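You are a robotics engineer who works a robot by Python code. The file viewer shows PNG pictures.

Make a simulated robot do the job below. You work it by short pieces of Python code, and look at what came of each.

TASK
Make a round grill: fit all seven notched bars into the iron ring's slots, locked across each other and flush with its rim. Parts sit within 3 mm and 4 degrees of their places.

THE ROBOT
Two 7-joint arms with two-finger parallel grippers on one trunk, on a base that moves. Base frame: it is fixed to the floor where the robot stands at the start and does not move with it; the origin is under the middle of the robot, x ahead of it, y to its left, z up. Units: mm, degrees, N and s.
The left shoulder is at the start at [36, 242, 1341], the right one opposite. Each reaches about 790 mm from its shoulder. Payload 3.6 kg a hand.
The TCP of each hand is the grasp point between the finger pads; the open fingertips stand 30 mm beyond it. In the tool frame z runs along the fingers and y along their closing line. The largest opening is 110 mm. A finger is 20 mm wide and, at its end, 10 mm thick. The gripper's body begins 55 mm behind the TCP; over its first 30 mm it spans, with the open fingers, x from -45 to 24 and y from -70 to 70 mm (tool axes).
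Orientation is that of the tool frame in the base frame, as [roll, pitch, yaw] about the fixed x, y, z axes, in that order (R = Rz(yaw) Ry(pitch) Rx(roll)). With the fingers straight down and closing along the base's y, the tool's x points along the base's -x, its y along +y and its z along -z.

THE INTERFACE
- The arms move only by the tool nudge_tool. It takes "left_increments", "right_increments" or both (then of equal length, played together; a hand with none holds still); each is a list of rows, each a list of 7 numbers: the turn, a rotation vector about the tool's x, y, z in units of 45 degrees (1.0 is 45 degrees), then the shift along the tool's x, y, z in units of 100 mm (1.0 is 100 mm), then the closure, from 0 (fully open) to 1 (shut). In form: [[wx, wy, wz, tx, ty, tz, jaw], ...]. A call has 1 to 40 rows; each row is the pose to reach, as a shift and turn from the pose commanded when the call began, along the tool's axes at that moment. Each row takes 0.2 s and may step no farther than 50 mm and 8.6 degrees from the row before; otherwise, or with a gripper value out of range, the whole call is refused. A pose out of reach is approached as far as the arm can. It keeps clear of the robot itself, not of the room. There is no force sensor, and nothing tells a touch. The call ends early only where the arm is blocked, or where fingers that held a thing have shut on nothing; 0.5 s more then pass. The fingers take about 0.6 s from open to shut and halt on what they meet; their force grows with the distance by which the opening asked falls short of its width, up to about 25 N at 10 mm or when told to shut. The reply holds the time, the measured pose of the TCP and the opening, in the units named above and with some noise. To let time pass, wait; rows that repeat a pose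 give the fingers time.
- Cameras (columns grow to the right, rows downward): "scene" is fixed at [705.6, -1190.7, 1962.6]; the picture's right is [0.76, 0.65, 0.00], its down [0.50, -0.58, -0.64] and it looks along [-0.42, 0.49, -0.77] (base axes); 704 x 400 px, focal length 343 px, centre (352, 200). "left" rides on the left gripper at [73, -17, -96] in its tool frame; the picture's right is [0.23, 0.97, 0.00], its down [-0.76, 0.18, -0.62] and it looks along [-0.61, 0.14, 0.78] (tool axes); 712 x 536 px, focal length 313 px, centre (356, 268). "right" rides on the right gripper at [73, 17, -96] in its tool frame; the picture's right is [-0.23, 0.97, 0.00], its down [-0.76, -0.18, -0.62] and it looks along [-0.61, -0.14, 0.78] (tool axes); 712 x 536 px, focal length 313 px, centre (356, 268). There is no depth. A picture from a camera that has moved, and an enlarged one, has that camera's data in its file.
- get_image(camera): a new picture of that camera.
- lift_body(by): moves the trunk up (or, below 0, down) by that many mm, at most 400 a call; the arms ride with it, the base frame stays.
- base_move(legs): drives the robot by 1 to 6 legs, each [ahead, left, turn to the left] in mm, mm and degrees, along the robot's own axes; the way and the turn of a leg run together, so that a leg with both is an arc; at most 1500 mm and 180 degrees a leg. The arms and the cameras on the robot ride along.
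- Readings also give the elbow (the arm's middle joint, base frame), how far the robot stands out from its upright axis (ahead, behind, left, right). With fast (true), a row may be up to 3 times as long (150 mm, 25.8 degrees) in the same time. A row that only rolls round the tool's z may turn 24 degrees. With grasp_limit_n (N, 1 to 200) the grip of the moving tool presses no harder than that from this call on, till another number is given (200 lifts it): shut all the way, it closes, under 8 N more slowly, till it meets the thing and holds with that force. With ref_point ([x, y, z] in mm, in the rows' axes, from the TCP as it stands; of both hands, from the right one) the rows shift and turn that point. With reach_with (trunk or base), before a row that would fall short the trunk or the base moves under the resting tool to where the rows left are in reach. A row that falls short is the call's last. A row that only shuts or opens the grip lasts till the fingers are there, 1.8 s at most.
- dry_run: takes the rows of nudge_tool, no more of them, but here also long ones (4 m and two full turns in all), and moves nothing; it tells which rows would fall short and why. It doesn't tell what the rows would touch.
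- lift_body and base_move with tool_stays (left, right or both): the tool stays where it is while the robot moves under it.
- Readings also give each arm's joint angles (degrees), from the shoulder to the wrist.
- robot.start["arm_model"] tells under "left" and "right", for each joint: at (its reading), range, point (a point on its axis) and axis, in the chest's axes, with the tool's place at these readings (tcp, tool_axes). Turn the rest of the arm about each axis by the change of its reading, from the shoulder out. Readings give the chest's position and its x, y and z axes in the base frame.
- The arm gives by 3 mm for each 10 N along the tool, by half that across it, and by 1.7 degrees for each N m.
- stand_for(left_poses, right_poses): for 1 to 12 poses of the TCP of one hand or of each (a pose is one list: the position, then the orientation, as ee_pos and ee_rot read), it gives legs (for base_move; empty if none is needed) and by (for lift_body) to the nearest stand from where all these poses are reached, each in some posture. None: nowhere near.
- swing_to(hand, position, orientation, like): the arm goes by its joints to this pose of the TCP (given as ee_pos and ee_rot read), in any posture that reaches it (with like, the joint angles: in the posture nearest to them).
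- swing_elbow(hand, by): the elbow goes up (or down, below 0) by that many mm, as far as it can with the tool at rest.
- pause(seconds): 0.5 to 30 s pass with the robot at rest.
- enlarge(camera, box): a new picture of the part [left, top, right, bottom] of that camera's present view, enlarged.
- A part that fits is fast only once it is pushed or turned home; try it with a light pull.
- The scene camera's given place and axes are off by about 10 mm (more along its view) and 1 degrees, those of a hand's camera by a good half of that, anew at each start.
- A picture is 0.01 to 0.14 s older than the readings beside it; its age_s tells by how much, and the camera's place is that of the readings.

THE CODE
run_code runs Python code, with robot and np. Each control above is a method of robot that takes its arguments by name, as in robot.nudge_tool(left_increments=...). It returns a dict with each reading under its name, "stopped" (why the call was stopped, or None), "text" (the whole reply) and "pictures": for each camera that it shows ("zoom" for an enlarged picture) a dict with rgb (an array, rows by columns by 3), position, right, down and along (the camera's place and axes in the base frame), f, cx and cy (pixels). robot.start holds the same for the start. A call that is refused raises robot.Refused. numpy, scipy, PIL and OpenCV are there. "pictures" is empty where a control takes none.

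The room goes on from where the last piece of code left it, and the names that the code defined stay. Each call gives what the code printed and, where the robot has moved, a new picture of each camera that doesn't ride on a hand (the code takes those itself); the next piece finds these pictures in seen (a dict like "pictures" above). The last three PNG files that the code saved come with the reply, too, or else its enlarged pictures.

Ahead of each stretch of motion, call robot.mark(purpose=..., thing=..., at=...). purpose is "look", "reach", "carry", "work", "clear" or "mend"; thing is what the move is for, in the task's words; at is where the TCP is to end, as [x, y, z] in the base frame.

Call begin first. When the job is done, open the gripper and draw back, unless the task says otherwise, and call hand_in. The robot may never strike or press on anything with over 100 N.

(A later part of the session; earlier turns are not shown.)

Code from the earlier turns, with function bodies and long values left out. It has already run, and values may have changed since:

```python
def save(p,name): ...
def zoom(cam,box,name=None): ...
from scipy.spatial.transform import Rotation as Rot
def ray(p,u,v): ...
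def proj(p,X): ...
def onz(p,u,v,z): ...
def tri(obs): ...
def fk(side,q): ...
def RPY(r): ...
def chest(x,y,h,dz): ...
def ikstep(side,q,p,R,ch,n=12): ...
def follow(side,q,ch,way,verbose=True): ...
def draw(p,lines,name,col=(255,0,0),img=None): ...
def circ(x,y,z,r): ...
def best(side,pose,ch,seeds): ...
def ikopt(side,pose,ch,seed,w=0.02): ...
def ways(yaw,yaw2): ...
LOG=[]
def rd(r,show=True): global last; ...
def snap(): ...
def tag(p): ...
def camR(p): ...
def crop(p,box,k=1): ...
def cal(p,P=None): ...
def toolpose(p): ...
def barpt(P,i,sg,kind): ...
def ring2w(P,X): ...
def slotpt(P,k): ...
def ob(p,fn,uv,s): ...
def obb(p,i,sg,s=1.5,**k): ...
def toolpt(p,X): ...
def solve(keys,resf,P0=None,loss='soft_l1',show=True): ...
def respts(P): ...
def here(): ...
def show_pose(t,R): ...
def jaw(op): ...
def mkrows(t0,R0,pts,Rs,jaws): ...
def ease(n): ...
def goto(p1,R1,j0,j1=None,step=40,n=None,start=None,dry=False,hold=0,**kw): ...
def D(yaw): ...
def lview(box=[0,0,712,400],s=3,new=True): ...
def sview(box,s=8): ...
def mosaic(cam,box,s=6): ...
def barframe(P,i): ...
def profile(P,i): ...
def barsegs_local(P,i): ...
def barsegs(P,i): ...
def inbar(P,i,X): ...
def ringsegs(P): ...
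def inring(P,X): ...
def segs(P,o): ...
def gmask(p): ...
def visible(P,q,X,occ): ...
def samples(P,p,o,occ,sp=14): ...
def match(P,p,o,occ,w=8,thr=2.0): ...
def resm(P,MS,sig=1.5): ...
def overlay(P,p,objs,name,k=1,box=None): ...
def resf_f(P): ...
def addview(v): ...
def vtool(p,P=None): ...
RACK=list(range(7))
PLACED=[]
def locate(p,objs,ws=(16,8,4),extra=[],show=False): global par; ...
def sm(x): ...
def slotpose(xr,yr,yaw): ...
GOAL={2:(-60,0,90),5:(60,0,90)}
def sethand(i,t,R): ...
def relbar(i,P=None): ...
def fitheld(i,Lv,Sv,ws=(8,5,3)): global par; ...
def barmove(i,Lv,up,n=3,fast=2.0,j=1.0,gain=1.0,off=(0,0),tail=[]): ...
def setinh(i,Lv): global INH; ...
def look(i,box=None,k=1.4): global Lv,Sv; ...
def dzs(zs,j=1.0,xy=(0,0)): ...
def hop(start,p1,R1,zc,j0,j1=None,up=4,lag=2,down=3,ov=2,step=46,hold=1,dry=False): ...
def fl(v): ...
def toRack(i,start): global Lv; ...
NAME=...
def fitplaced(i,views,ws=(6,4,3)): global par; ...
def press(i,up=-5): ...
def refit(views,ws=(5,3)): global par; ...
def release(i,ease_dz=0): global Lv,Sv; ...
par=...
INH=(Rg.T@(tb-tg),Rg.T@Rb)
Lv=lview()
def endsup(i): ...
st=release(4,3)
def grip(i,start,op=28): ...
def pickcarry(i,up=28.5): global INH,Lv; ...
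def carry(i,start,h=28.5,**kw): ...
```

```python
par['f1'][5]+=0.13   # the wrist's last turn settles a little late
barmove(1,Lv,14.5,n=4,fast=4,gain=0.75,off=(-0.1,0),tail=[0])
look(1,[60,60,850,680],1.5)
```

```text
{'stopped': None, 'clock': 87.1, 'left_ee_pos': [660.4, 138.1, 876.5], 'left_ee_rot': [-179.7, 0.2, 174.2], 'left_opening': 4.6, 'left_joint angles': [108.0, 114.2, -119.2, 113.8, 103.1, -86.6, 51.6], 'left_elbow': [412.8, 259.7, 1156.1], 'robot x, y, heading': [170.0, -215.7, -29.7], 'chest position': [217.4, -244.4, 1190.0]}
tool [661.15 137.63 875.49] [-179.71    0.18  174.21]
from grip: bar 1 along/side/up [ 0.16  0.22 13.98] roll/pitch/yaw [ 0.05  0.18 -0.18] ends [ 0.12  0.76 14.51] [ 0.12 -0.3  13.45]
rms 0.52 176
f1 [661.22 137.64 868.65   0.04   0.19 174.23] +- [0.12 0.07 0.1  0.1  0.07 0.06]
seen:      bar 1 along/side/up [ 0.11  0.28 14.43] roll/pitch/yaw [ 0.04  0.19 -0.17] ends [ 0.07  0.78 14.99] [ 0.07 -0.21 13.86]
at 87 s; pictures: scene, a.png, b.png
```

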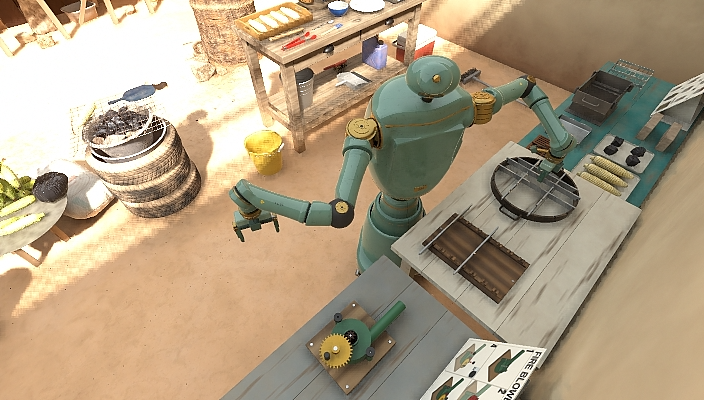

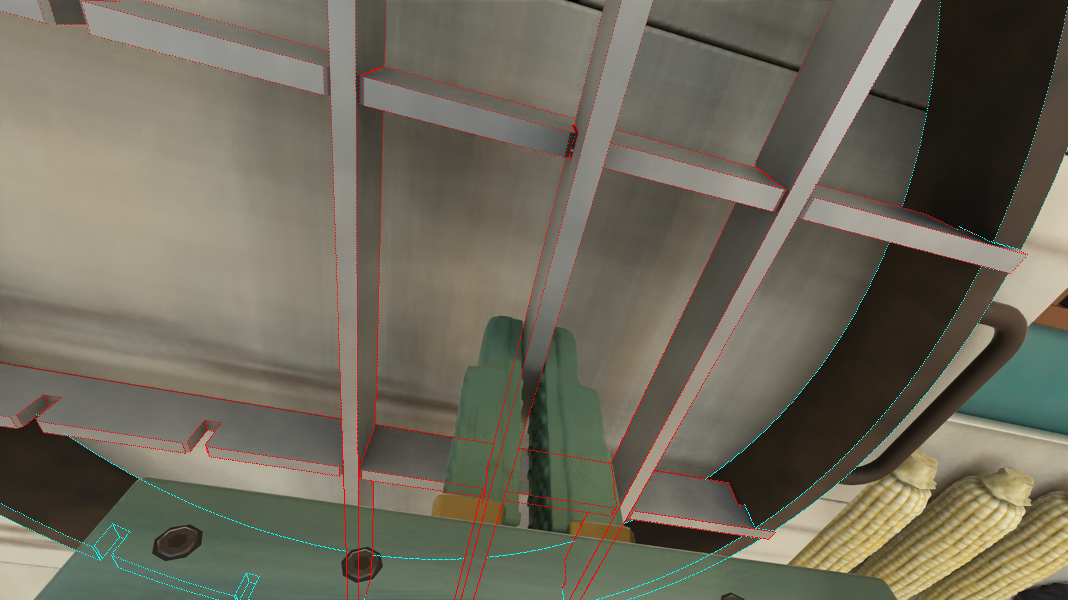

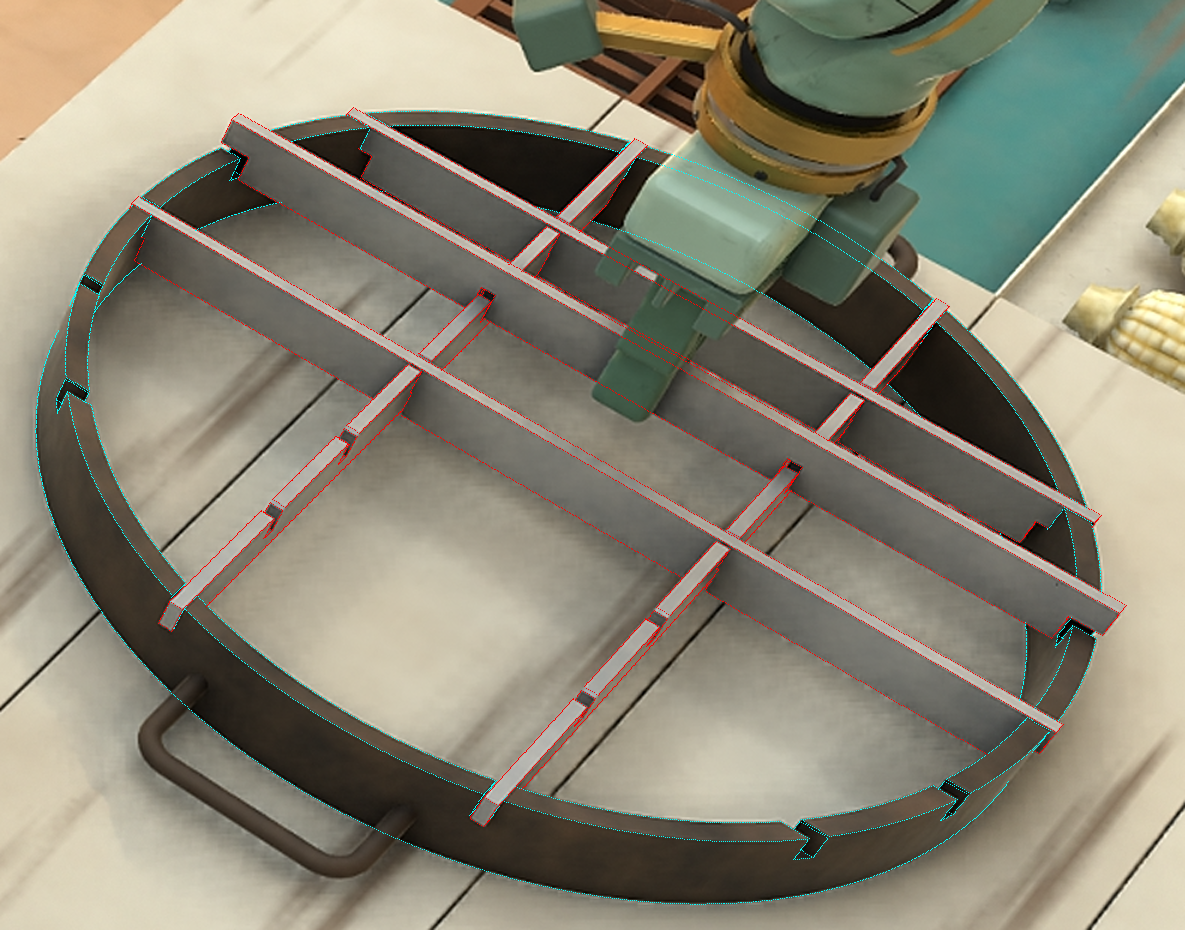

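```python
barmove(1,Lv,13.3,n=1,gain=0.7,off=(-0.15,0),tail=[-1.5,-4.5,-5.5])
look(1,[60,60,850,680],1.5)
```

```text
{'stopped': None, 'clock': 88.2, 'left_ee_pos': [661.6, 138.7, 870.1], 'left_ee_rot': [-179.7, 0.2, 174.5], 'left_opening': 4.6, 'left_joint angles': [108.0, 113.8, -120.3, 113.1, 102.4, -85.1, 51.4], 'left_elbow': [415.7, 260.9, 1156.6], 'robot x, y, heading': [170.0, -215.7, -29.7], 'chest position': [217.4, -244.5, 1189.9]}
tool [661.76 137.78 869.63] [-179.68    0.12  174.56]
from grip: bar 1 along/side/up [-0.42  0.02  8.13] roll/pitch/yaw [0.09 0.13 0.17] ends [-0.45 -0.47  8.49] [-0.45  0.54  7.76]
rms 0.33 166
f1 [662.13 137.85 862.13   0.17   0.06 174.51] +- [0.1  0.06 0.09 0.09 0.06 0.05]
seen:      bar 1 along/side/up [-0.78 -0.02  7.91] roll/pitch/yaw [0.17 0.06 0.12] ends [-0.79 -0.34  8.07] [-0.79  0.36  7.74]
at 88 s; pictures: scene, a.png, b.png
```

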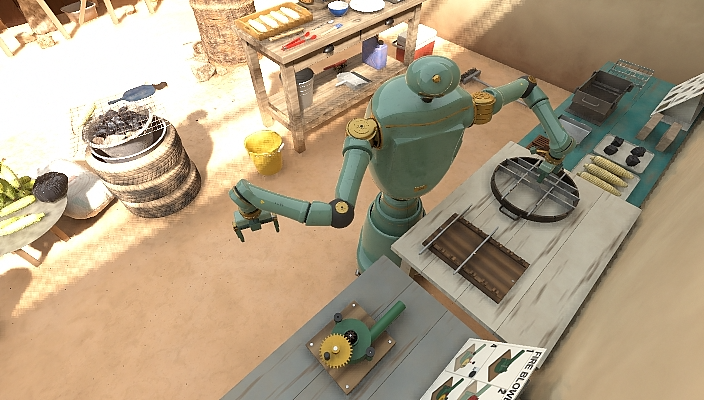

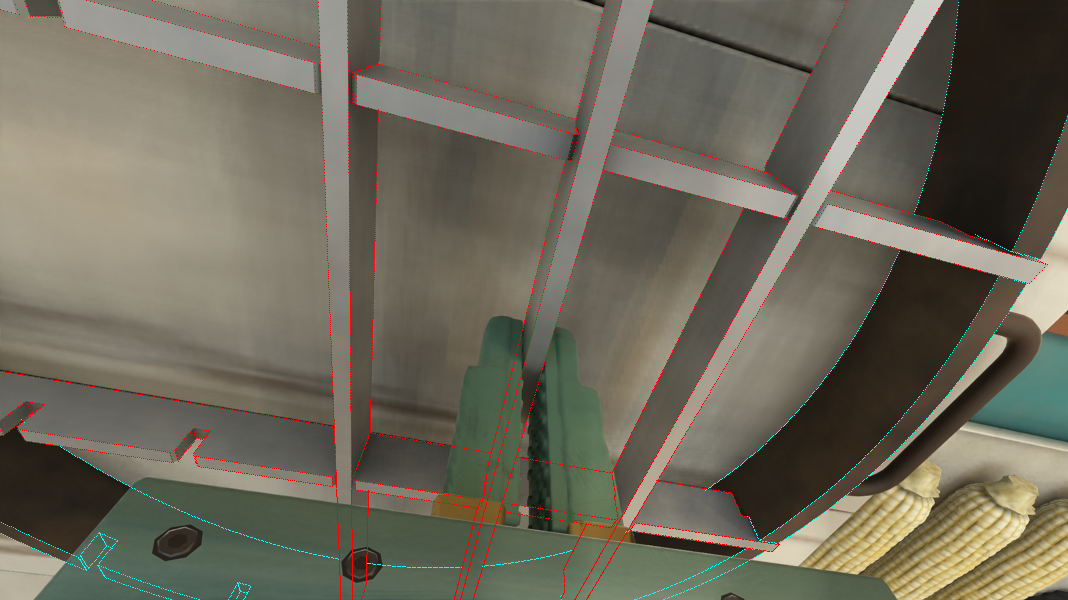

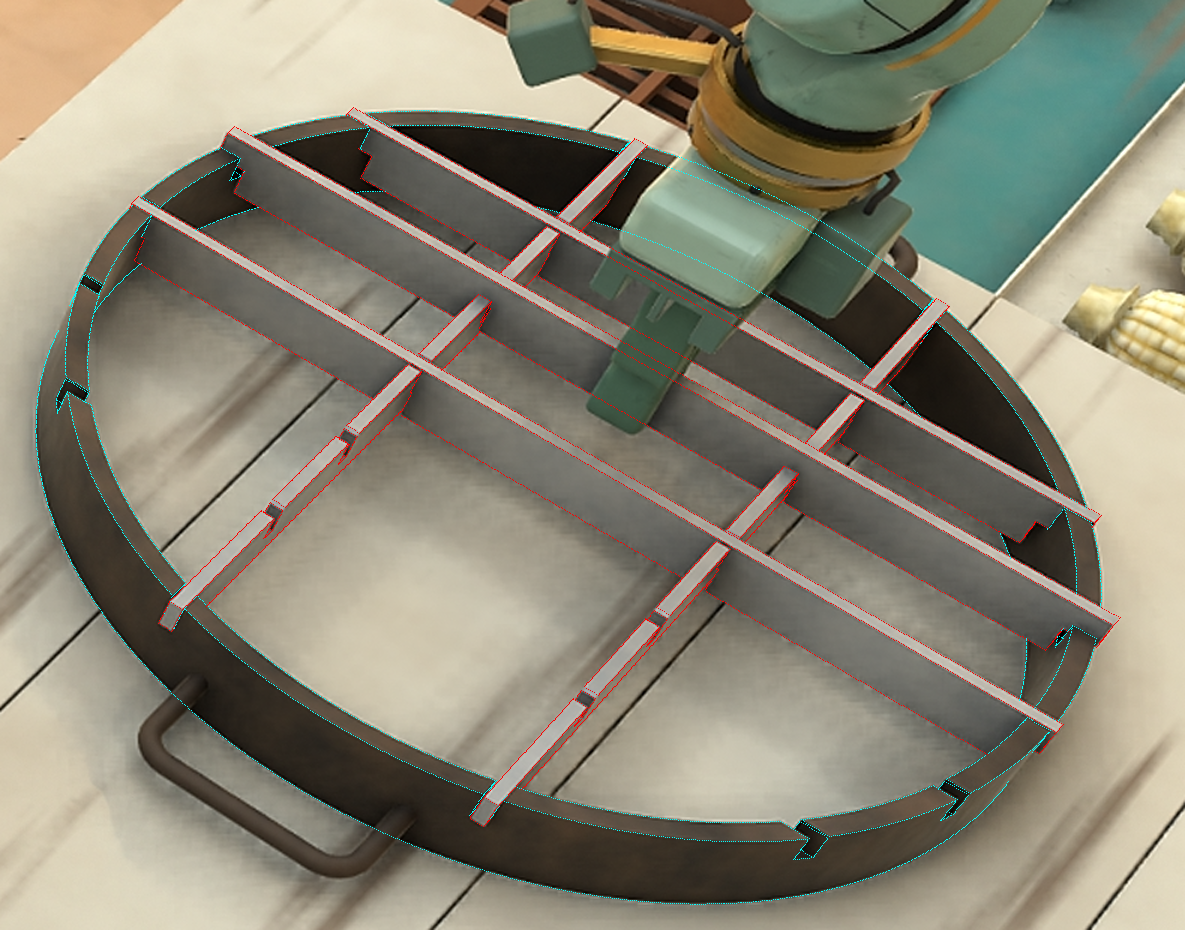

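```python
press(1,-4)
assert np.abs(endsup(1)).max()<1.0
st=release(1,3)
toRack(0,st);overlay(par,Lv,RACK,'a.png',0.5)
```

```text
{'stopped': None, 'clock': 89.1, 'left_ee_pos': [660.4, 138.1, 861.8], 'left_ee_rot': [-179.8, 0.3, 174.5], 'left_opening': 4.6, 'left_joint angles': [107.8, 113.1, -121.9, 112.4, 101.0, -82.7, 50.7], 'left_elbow': [418.6, 259.5, 1157.1], 'robot x, y, heading': [170.0, -215.7, -29.7], 'chest position': [216.2, -245.2, 1190.3]}
tool [661.15 137.93 861.77] [-179.79    0.29  174.51]
from grip: bar 1 along/side/up [ 0.17 -0.09  0.26] roll/pitch/yaw [-0.03  0.29  0.12] ends [ 0.11 -0.46  1.11] [ 0.11  0.25 -0.6 ]
rms 0.27 160
f1 [661.24 138.05 854.33   0.03   0.06 174.45] +- [0.14 0.06 0.09 0.09 0.07 0.05]
seen:      bar 1 along/side/up [ 0.13 -0.13  0.1 ] roll/pitch/yaw [0.03 0.06 0.05] ends [ 0.12 -0.28  0.29] [ 0.12  0.03 -0.08]
{'stopped': None, 'clock': 89.9, 'left_ee_pos': [660.1, 138.1, 860.8], 'left_ee_rot': [-179.8, 0.3, 174.5], 'left_opening': 27.9, 'left_joint angles': [107.6, 113.2, -122.0, 112.7, 100.6, -82.4, 50.8], 'left_elbow': [418.6, 259.5, 1157.1], 'robot x, y, heading': [170.0, -215.7, -29.7], 'chest position': [216.4, -244.4, 1189.2]}
bar 1 along/side/up [ 0.14 -0.09  0.1 ] roll/pitch/yaw [-0.15  0.06  0.05] ends [ 0.13 -0.27  0.28] [ 0.13  0.02 -0.08]
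bar 2 along/side/up [-0.08 -0.25 -0.14] roll/pitch/yaw [-0.06  0.    0.02] ends [-0.08 -0.31 -0.13] [-0.08 -0.21 -0.14]
bar 5 along/side/up [-0.05 -0.31 -0.26] roll/pitch/yaw [1.54 0.14 0.02] ends [-0.08 -0.05  0.16] [-0.08  0.09 -0.67]
bar 6 along/side/up [-0.56  0.1   0.11] roll/pitch/yaw [0.13 0.05 0.12] ends [-0.56 -0.24  0.26] [-0.57  0.51 -0.03]
bar 4 along/side/up [-0.24 -0.06  0.1 ] roll/pitch/yaw [-0.15  0.08  0.02] ends [-0.25 -0.14  0.29] [-0.25 -0.04 -0.09]
bar 1 along/side/up [ 0.16 -0.08  0.11] roll/pitch/yaw [-0.17  0.06  0.05] ends [ 0.15 -0.27  0.27] [ 0.15  0.03 -0.06]
{'stopped': None, 'clock': 92.7, 'left_ee_pos': [577.6, -101.9, 926.6], 'left_ee_rot': [-179.8, -0.1, 131.4], 'left_opening': 27.9, 'left_joint angles': [104.1, 80.5, -115.2, 143.8, 102.7, -92.8, 73.6], 'left_elbow': [568.7, 181.7, 1185.5], 'robot x, y, heading': [170.0, -215.6, -29.7], 'chest position': [216.1, -245.2, 1191.8]}
rms 0.33 76
v45 [-0.37  0.6  -0.45 -0.03 -0.01 -0.03] +- [0.49 0.47 0.47 0.1  0.08 0.08]
tool [ 577.35 -102.39  926.14] [-179.63   -0.06  131.38] bar [ 483.36 -364.14   84.39  344.09   11.81]
at 93 s; pictures: scene, b.png, a.png
```

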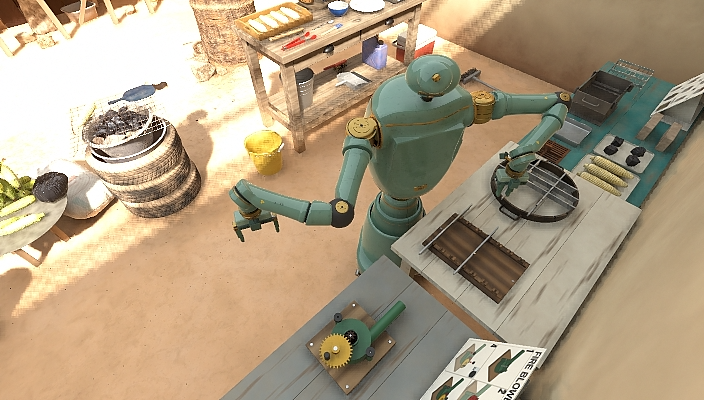

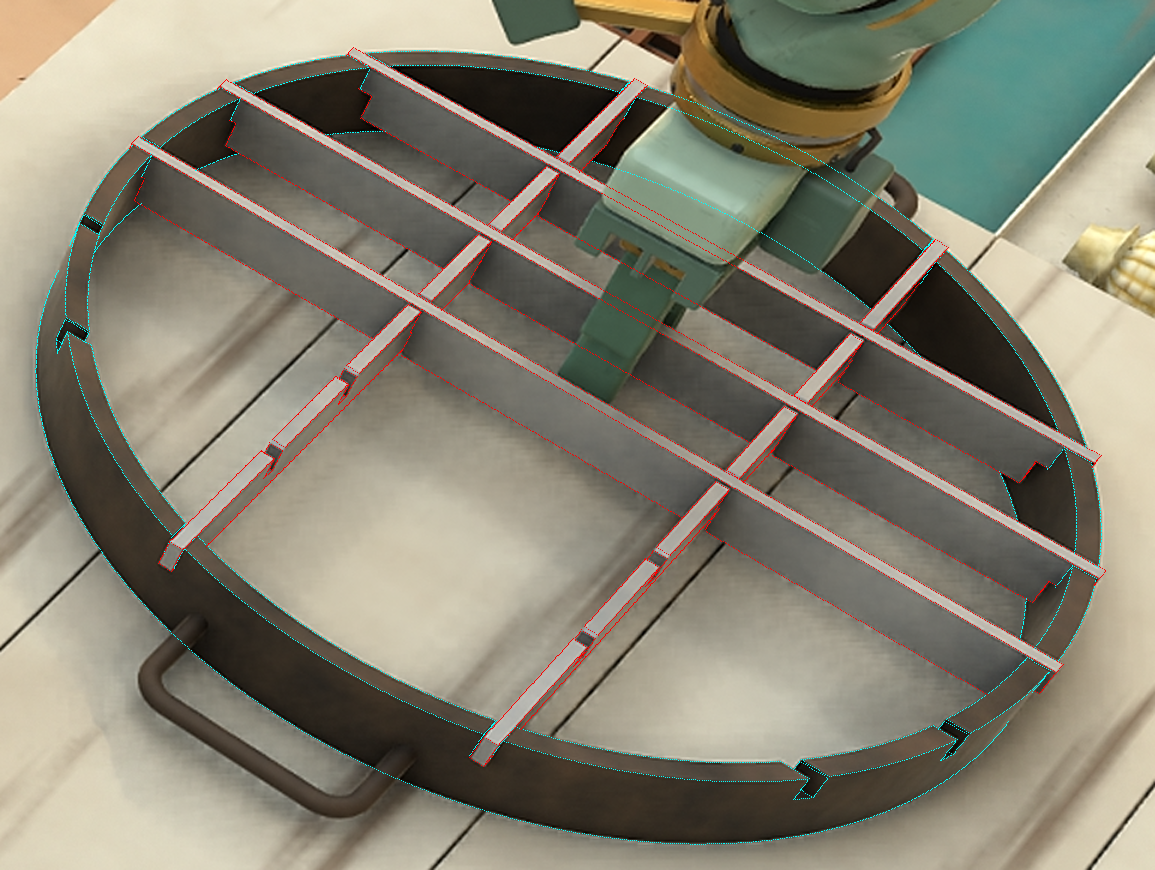

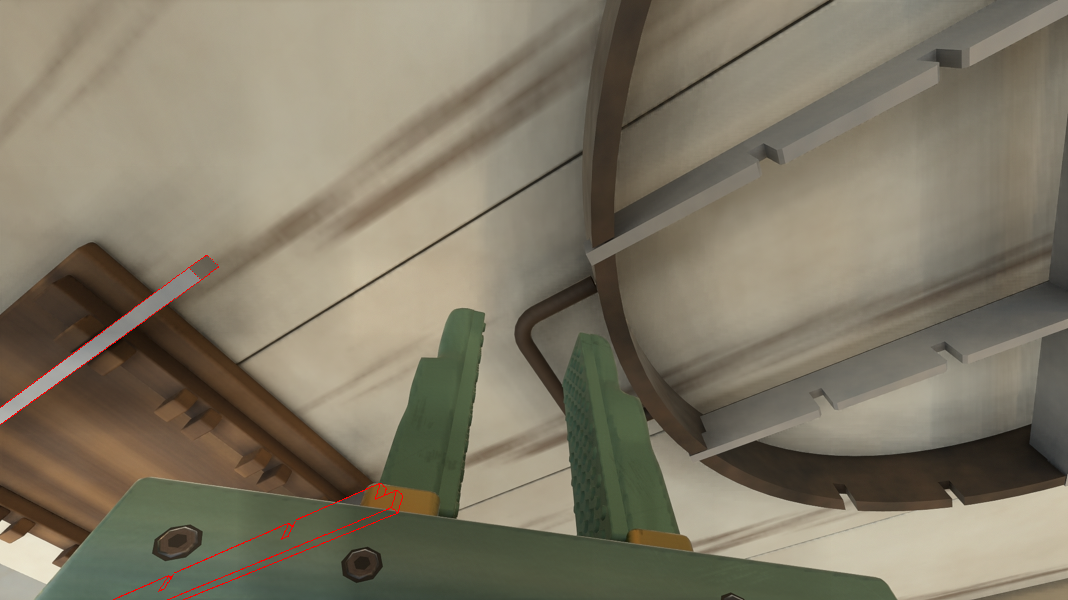

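```python
print(LOG[-1]['text'][-500:])
def hop(start,p1,R1,zc,j0,j1=None,up=4,lag=2,down=3,ov=2,step=46,hold=1,dry=False,bulge=0):
    t0,R0=start;p1=np.array(p1,float);j1=j0 if j1 is None else j1;rv=Rot.from_matrix(R1@R0.T).as_rotvec()
    n=int(max(3,np.ceil(1.5*np.linalg.norm((p1-t0)[:2])/step),np.ceil(1.5*np.degrees(np.linalg.norm(rv))/8.55)))
    N=lag+n+down-ov;pts=[];Rs=[];js=[]
    for k in range(1,N+1+hold):
        s=sm((k-lag)/n);p=t0+(p1-t0)*s;p[0]+=bulge*4*s*(1-s);p[2]=t0[2]+(zc-t0[2])*sm(k/up)+(p1[2]-zc)*sm((k-(N-down))/down)
        pts.append(p);Rs.append(Rot.from_rotvec(rv*s).as_matrix()@R0);js.append(j0+(j1-j0)*s)
    print('least distance from shoulder',np.linalg.norm(np.array(pts)[:,:2]-[355,-45],axis=1).min().round())
    rows=mkrows(t0,R0,pts,Rs,js);d=robot.dry_run(left_increments=rows)['text']
    if dry or d!='every row is in reach': print(d,np.round(pts));raise RuntimeError('not moved')
    return rd(robot.nudge_tool(left_increments=rows))
st=locate(Lv,RACK+['r']+PLACED)
b=par['b0'];robot.mark(purpose='reach',thing=NAME[0],at=fl([b[0],b[1],par['bz'][0]+8.5]))
hop(st,[b[0],b[1],912],D(b[2]),925,jaw(28),lag=0,down=3,ov=3,hold=0,bulge=30)
Lv=lview();print('tool',*show_pose(*locate(Lv,RACK,show=True)),'bar',b.round(2));overlay(par,Lv,RACK,'a.png',0.5)
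```

```text
901.6, 1009.8]
right_ee_rot: [-179.9, 0.0, 150.1]
right_opening: 109.9
right_joint angles: [85.5, 26.1, 82.4, 95.8, 52.5, 131.3, 12.2]
right_elbow: [255.8, -736.3, 1136.0]
left joints allow a turn about the tool's z of: [240.0, -100.0]
trunk travel left (down, up): [-305.0, 459.0]
robot x, y, heading: [170.0, -215.6, -29.7]
stands out: [407.0, 307.0, 611.0, 733.0]
chest position: [216.1, -245.2, 1191.8]
chest axes: [[0.8582, -0.4929, -0.1432], [0.498, 0.8672, -0.0001], [0.1242, -0.0712, 0.9897]]
least distance from shoulder 232.0
{'stopped': None, 'clock': 95.2, 'left_ee_pos': [483.1, -364.6, 911.8], 'left_ee_rot': [-179.8, -0.2, 84.4], 'left_opening': 27.9, 'left_joint angles': [97.1, 17.2, -106.1, 118.8, 108.1, -90.8, 63.8], 'left_elbow': [648.5, -141.7, 1172.6], 'robot x, y, heading': [170.0, -215.6, -29.7], 'chest position': [216.0, -245.5, 1191.8]}
rms 0.2 347
v46 [ 0.85  0.62 -0.42  0.1   0.07  0.01] +- [0.21 0.26 0.19 0.05 0.07 0.05]
tool [ 483.84 -364.23  911.23] [-179.77   -0.16   84.3 ] bar [ 483.36 -364.14   84.39  344.09   11.81]
at 95 s; pictures: scene, a.png
```

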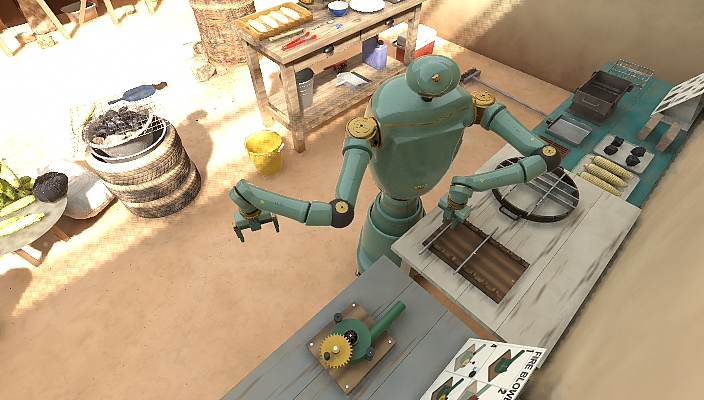

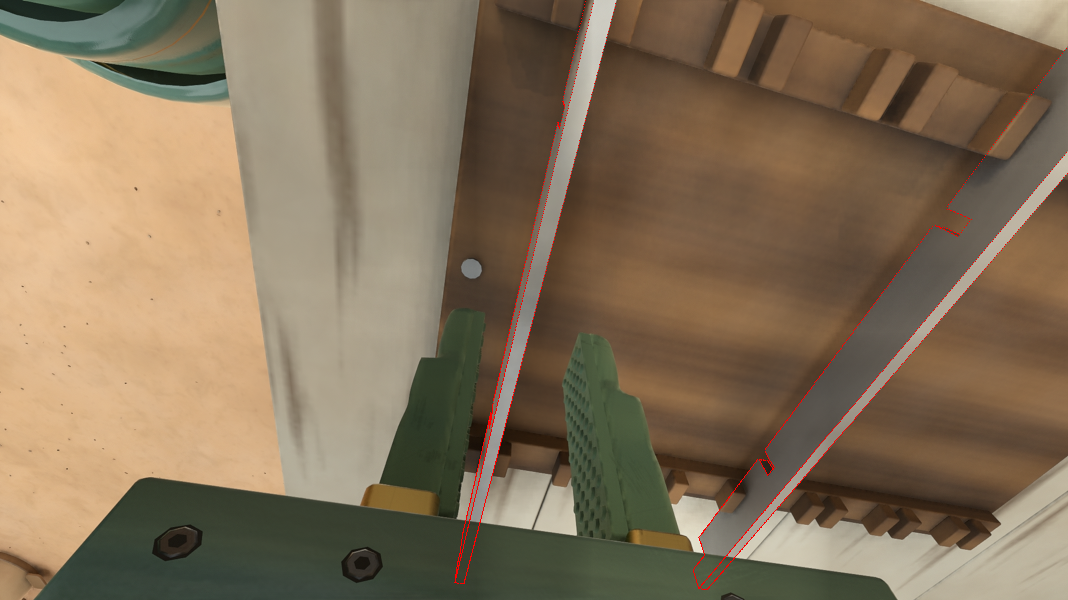

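```python
def pickcarry(i,up=28.5,**kw):
    global Lv,INH
    grip(i,vtool(Lv));Lv=lview();tg,Rg=locate(Lv,RACK);tb,Rb=barframe(par,i);t,e=show_pose(Rg.T@(tb-tg),Rg.T@Rb)
    print('in hand',t,e);INH=(np.array([t[0],0.1,t[2]]),RPY([179.8,e[1],0]))
    assert 3<last['left_opening']<6.5 and last['stopped'] is None
    carry(i,(tg,Rg),up,lag=3,**kw)
pickcarry(0,bulge=45,step=44)
```

```text
{'stopped': None, 'clock': 97.3, 'left_ee_pos': [482.3, -363.5, 869.9], 'left_ee_rot': [179.9, 0.2, 84.3], 'left_opening': 5.0, 'left_joint angles': [91.6, 16.8, -108.8, 116.2, 100.5, -88.6, 62.8], 'left_elbow': [648.6, -137.7, 1144.2], 'robot x, y, heading': [170.0, -215.6, -29.7], 'chest position': [215.8, -245.5, 1191.8]}
in hand [-0.33  0.19  7.71] [-179.89    0.11   -0.02]
least distance from shoulder 283.0
{'stopped': None, 'clock': 101.7, 'left_ee_pos': [652.1, 33.6, 890.7], 'left_ee_rot': [-179.7, 0.3, 174.5], 'left_opening': 5.0, 'left_joint angles': [104.7, 102.7, -117.8, 126.0, 101.2, -87.2, 75.4], 'left_elbow': [471.8, 245.0, 1168.7], 'robot x, y, heading': [170.0, -215.7, -29.7], 'chest position': [216.4, -244.3, 1191.1]}
tool [651.75  33.45 890.36] [-179.79    0.18  174.45]
from grip: bar 0 along/side/up [-1.    0.82 28.43] roll/pitch/yaw [0.01 0.07 0.06] ends [-1.01  0.64 28.62] [-1.01  0.99 28.23]
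rms 0.41 178
f0 [652.04  33.47 883.51   0.01   0.06 174.46] +- [0.07 0.07 0.1  0.11 0.07 0.06]
seen:      bar 0 along/side/up [-0.93  0.84 29.28] roll/pitch/yaw [0.01 0.06 0.06] ends [-0.94  0.66 29.45] [-0.94  1.03 29.11]
at 102 s; pictures: scene, a.png, b.png
```

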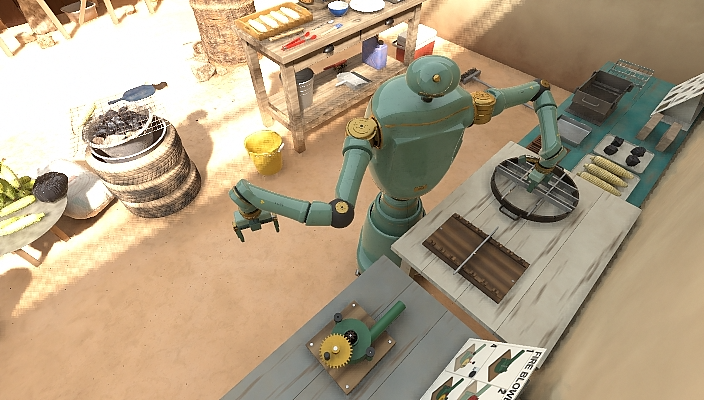

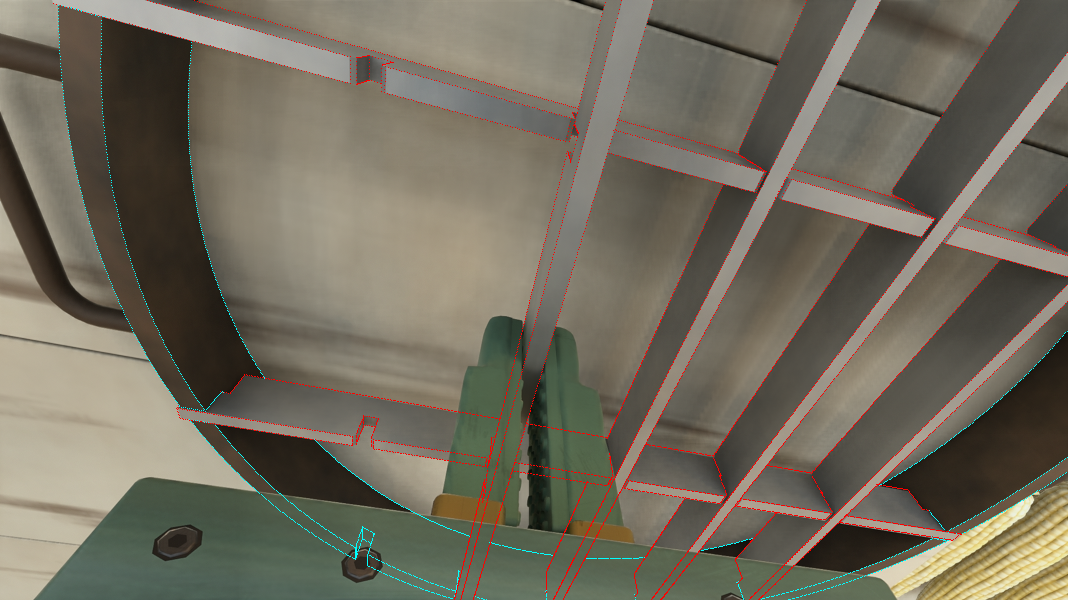

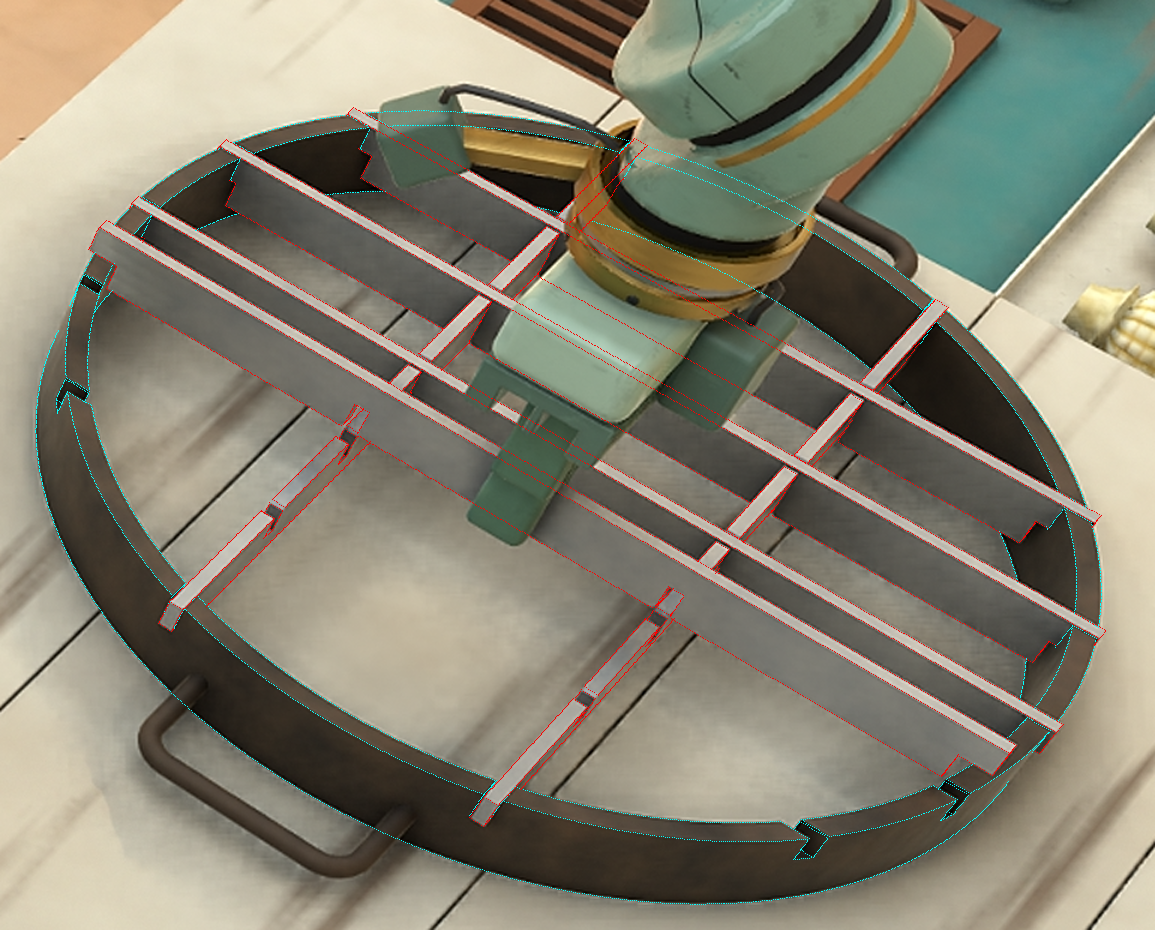

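```python
barmove(0,Lv,14.3,n=4,fast=4,gain=0.9,off=(-0.1,0),tail=[0])
look(0,[60,60,850,680],1.5)
```

```text
{'stopped': None, 'clock': 103.1, 'left_ee_pos': [650.7, 35.2, 876.9], 'left_ee_rot': [-179.7, 0.3, 174.5], 'left_opening': 5.0, 'left_joint angles': [103.5, 101.8, -119.7, 125.0, 98.4, -83.5, 74.5], 'left_elbow': [474.1, 241.3, 1170.5], 'robot x, y, heading': [170.0, -215.7, -29.7], 'chest position': [216.4, -244.3, 1191.1]}
tool [650.46  34.69 876.11] [-179.77    0.14  174.44]
from grip: bar 0 along/side/up [ 0.48 -0.26 15.03] roll/pitch/yaw [0.04 0.02 0.05] ends [ 0.48 -0.39 15.09] [ 0.48 -0.11 14.97]
rms 0.36 176
f0 [650.86  34.83 868.47   0.12   0.03 174.46] +- [0.09 0.06 0.1  0.1  0.07 0.06]
seen:      bar 0 along/side/up [ 0.38 -0.39 14.24] roll/pitch/yaw [0.12 0.03 0.07] ends [ 0.38 -0.56 14.34] [ 0.38 -0.17 14.15]
at 103 s; pictures: scene, a.png, b.png
```

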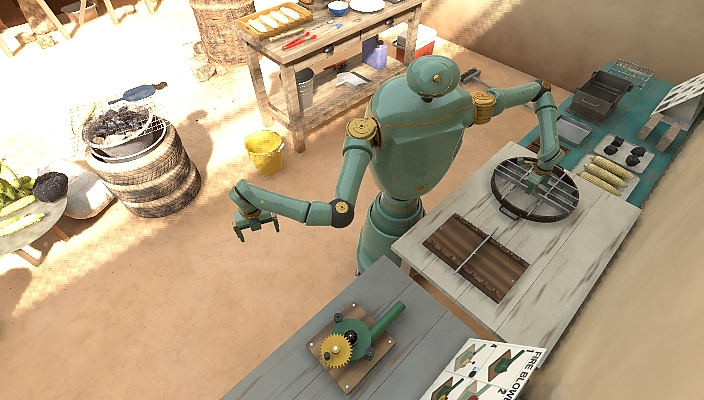

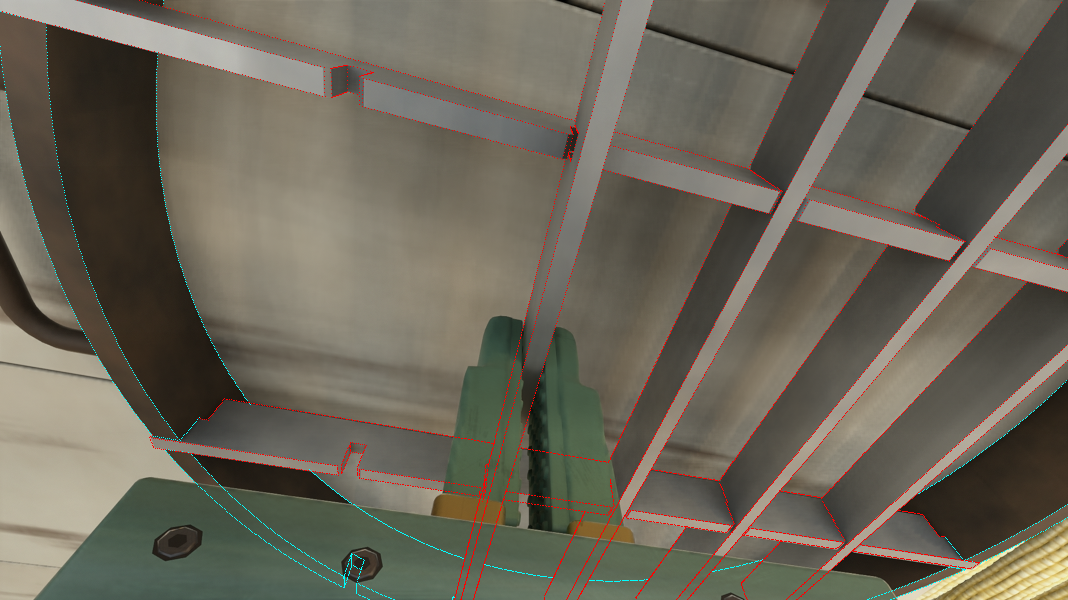

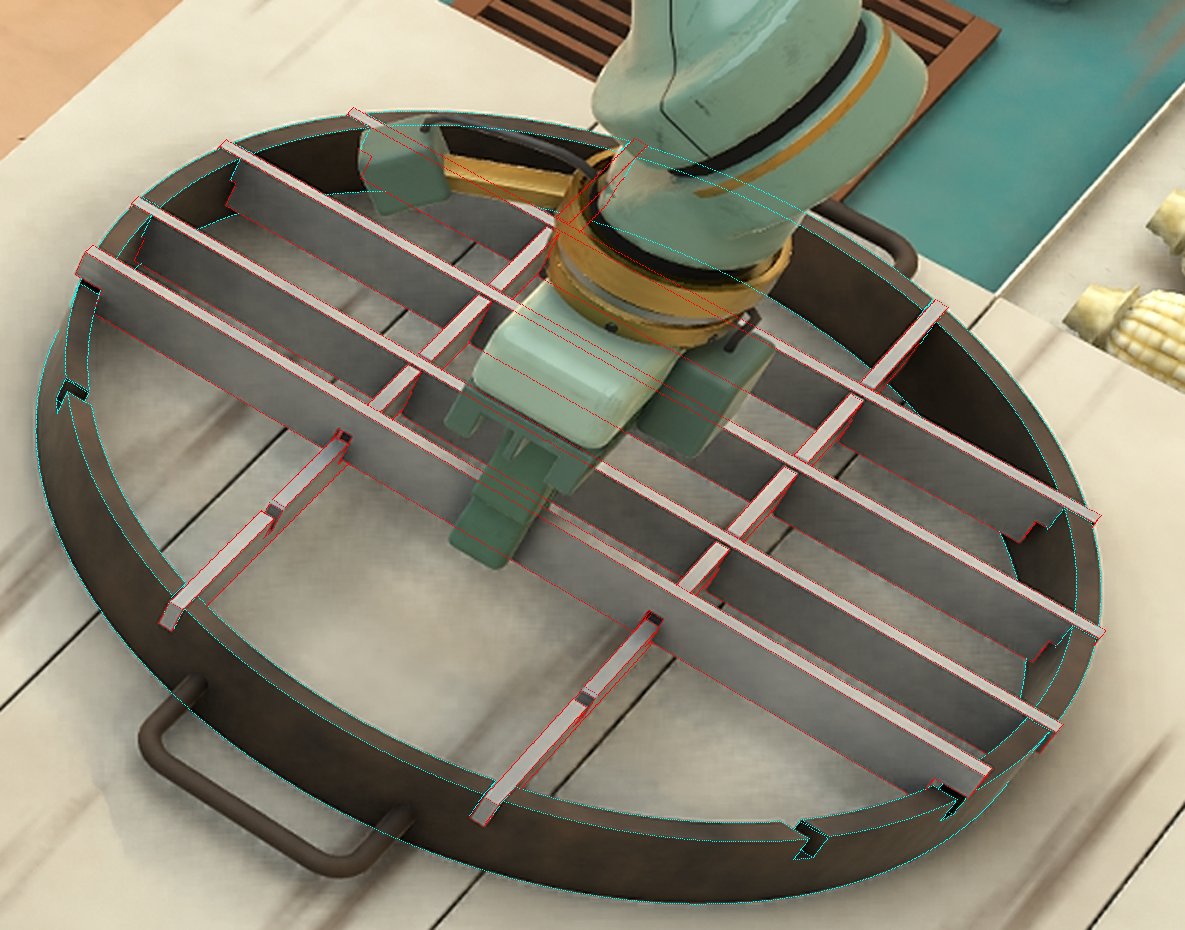

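```python
barmove(0,Lv,13.3,n=1,gain=0.75,off=(-0.1,0),tail=[-1.5,-4.5,-5.5])
look(0,[60,60,850,680],1.5)
```

```text
{'stopped': None, 'clock': 104.0, 'left_ee_pos': [651.9, 34.3, 870.4], 'left_ee_rot': [-179.7, 0.3, 174.5], 'left_opening': 5.0, 'left_joint angles': [103.0, 101.0, -120.6, 124.4, 97.1, -81.7, 74.2], 'left_elbow': [477.7, 240.3, 1169.8], 'robot x, y, heading': [170.0, -215.7, -29.7], 'chest position': [216.3, -244.2, 1191.1]}
tool [651.3   33.92 870.01] [-179.76    0.21  174.41]
from grip: bar 0 along/side/up [-0.44  0.42  8.93] roll/pitch/yaw [0.04 0.09 0.02] ends [-0.46  0.39  9.21] [-0.46  0.48  8.65]
rms 0.32 161
f0 [651.77  33.98 862.81   0.08   0.15 174.41] +- [0.17 0.07 0.1  0.1  0.07 0.06]
seen:      bar 0 along/side/up [-0.6   0.36  8.58] roll/pitch/yaw [0.08 0.15 0.02] ends [-0.63  0.32  9.01] [-0.63  0.44  8.15]
at 104 s; pictures: scene, a.png, b.png
```

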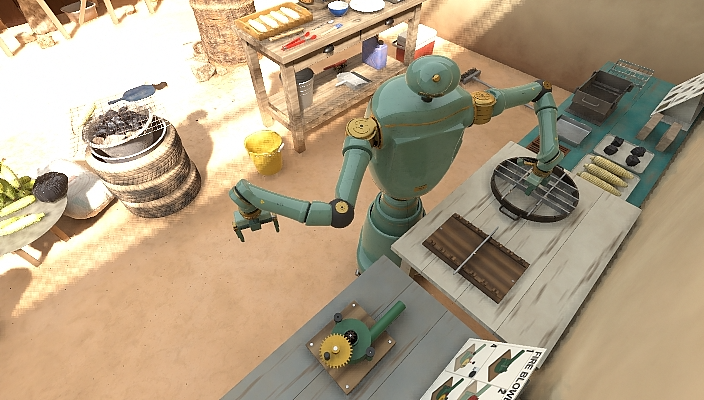

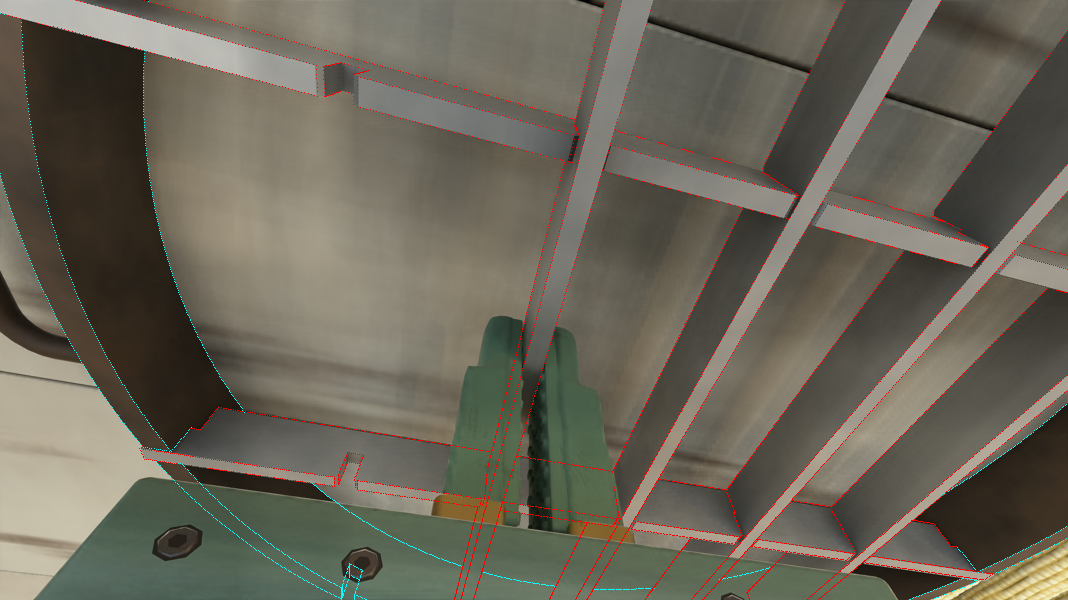

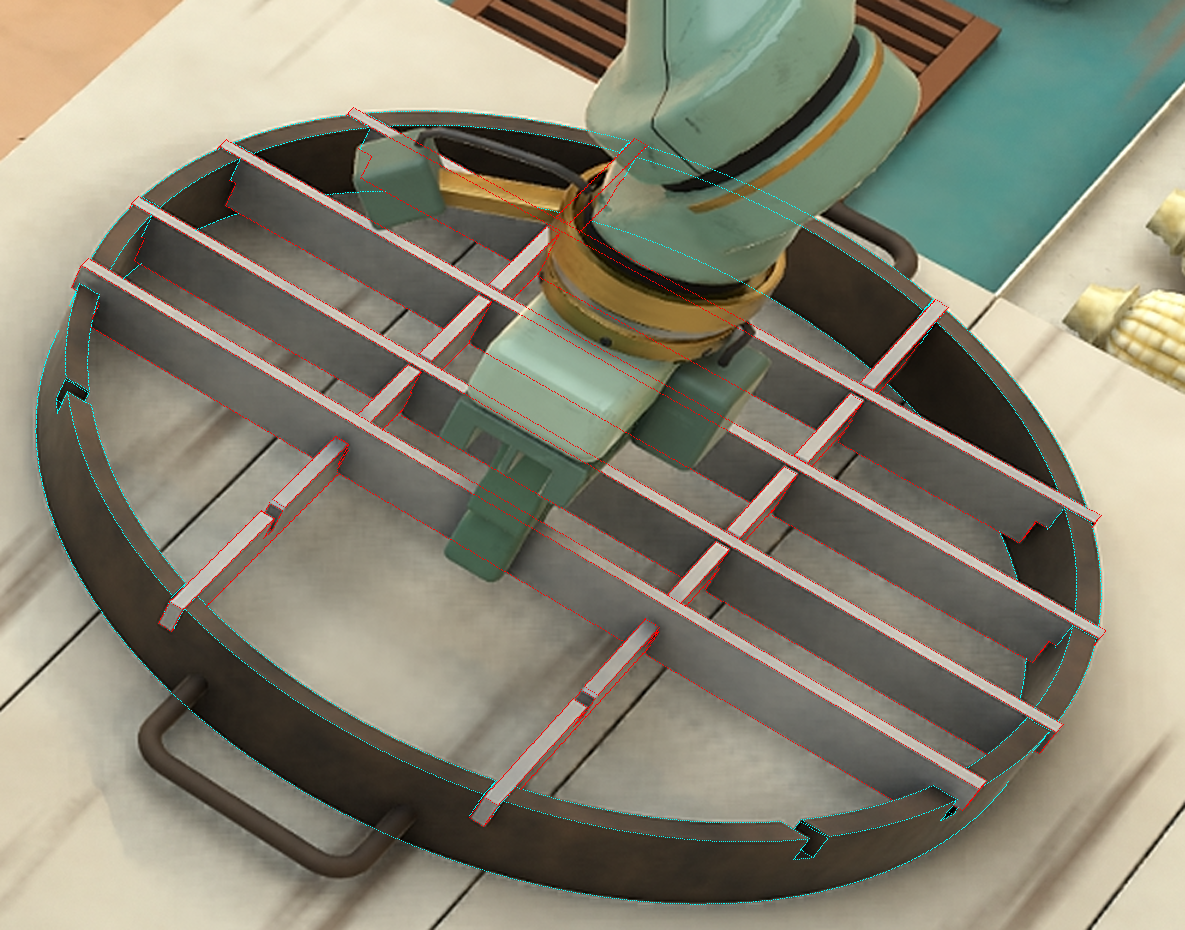

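```python
press(0,-4)
assert np.abs(endsup(0)).max()<1.0
st=release(0,3.5)
toRack(3,st);overlay(par,Lv,RACK,'a.png',0.5)
```

```text
{'stopped': None, 'clock': 105.2, 'left_ee_pos': [651.5, 35.6, 862.3], 'left_ee_rot': [180.0, 0.3, 174.2], 'left_opening': 5.0, 'left_joint angles': [102.0, 100.1, -121.7, 123.5, 95.4, -79.3, 73.8], 'left_elbow': [483.4, 240.3, 1171.3], 'robot x, y, heading': [170.1, -215.6, -29.7], 'chest position': [217.1, -244.5, 1190.7]}
tool [650.67  34.49 861.55] [-179.92    0.24  174.36]
from grip: bar 0 along/side/up [ 0.24 -0.1   0.46] roll/pitch/yaw [-0.11  0.13 -0.04] ends [ 0.22 -0.02  0.83] [ 0.22 -0.23  0.09]
rms 0.41 161
f0 [651.07  34.59 854.27  -0.04   0.03 174.39] +- [0.12 0.06 0.1  0.12 0.08 0.06]
seen:      bar 0 along/side/up [ 0.15 -0.18  0.04] roll/pitch/yaw [-0.04  0.03 -0.01] ends [ 0.15 -0.16  0.12] [ 0.15 -0.21 -0.04]
{'stopped': None, 'clock': 105.8, 'left_ee_pos': [649.1, 35.0, 860.5], 'left_ee_rot': [180.0, 0.3, 174.2], 'left_opening': 27.9, 'left_joint angles': [101.8, 100.2, -121.8, 123.8, 95.0, -79.2, 74.0], 'left_elbow': [483.4, 240.3, 1171.3], 'robot x, y, heading': [170.0, -215.7, -29.7], 'chest position': [215.0, -244.7, 1191.5]}
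bar 0 along/side/up [ 0.16 -0.16  0.04] roll/pitch/yaw [-0.08  0.02 -0.01] ends [ 0.16 -0.15  0.11] [ 0.16 -0.21 -0.03]
bar 2 along/side/up [ 0.06 -0.15 -0.11] roll/pitch/yaw [-0.08 -0.09  0.01] ends [ 0.08 -0.21 -0.38] [ 0.08 -0.12  0.17]
bar 5 along/side/up [ 0.05 -0.15 -0.58] roll/pitch/yaw [ 0.16 -0.08  0.  ] ends [ 0.06 -0.13 -0.8 ] [ 0.06 -0.11 -0.36]
bar 6 along/side/up [-0.48 -0.31 -0.27] roll/pitch/yaw [0.   0.12 0.04] ends [-0.51 -0.44  0.09] [-0.51 -0.18 -0.62]
bar 4 along/side/up [-0.38  0.04  0.22] roll/pitch/yaw [-0.23 -0.01  0.1 ] ends [-0.38 -0.25  0.21] [-0.38  0.23  0.24]
bar 1 along/side/up [ 0.2  -0.77 -0.36] roll/pitch/yaw [0.11 0.04 0.04] ends [ 0.2  -0.87 -0.26] [ 0.2  -0.62 -0.47]
bar 0 along/side/up [ 0.24 -0.35 -0.13] roll/pitch/yaw [-0.02  0.06 -0.05] ends [ 0.23 -0.21  0.04] [ 0.23 -0.5  -0.3 ]
least distance from shoulder 288.0
{'stopped': None, 'clock': 109.8, 'left_ee_pos': [624.3, -376.4, 914.0], 'left_ee_rot': [-179.9, -0.2, 84.2], 'left_opening': 27.9, 'left_joint angles': [95.7, 25.2, -102.1, 98.5, 113.3, -92.6, 35.6], 'left_elbow': [662.3, -96.4, 1168.7], 'robot x, y, heading': [170.0, -215.7, -29.7], 'chest position': [215.0, -244.9, 1192.0]}
rms 0.32 176
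v53 [-0.11 -0.08 -0.31  0.01  0.   -0.06] +- [0.27 0.49 0.72 0.1  0.07 0.06]
tool [ 624.1  -377.29  912.65] [-179.93   -0.18   84.23] bar [ 620.72 -377.67   84.39  294.39   15.58]
at 110 s; pictures: scene, b.png, a.png
```

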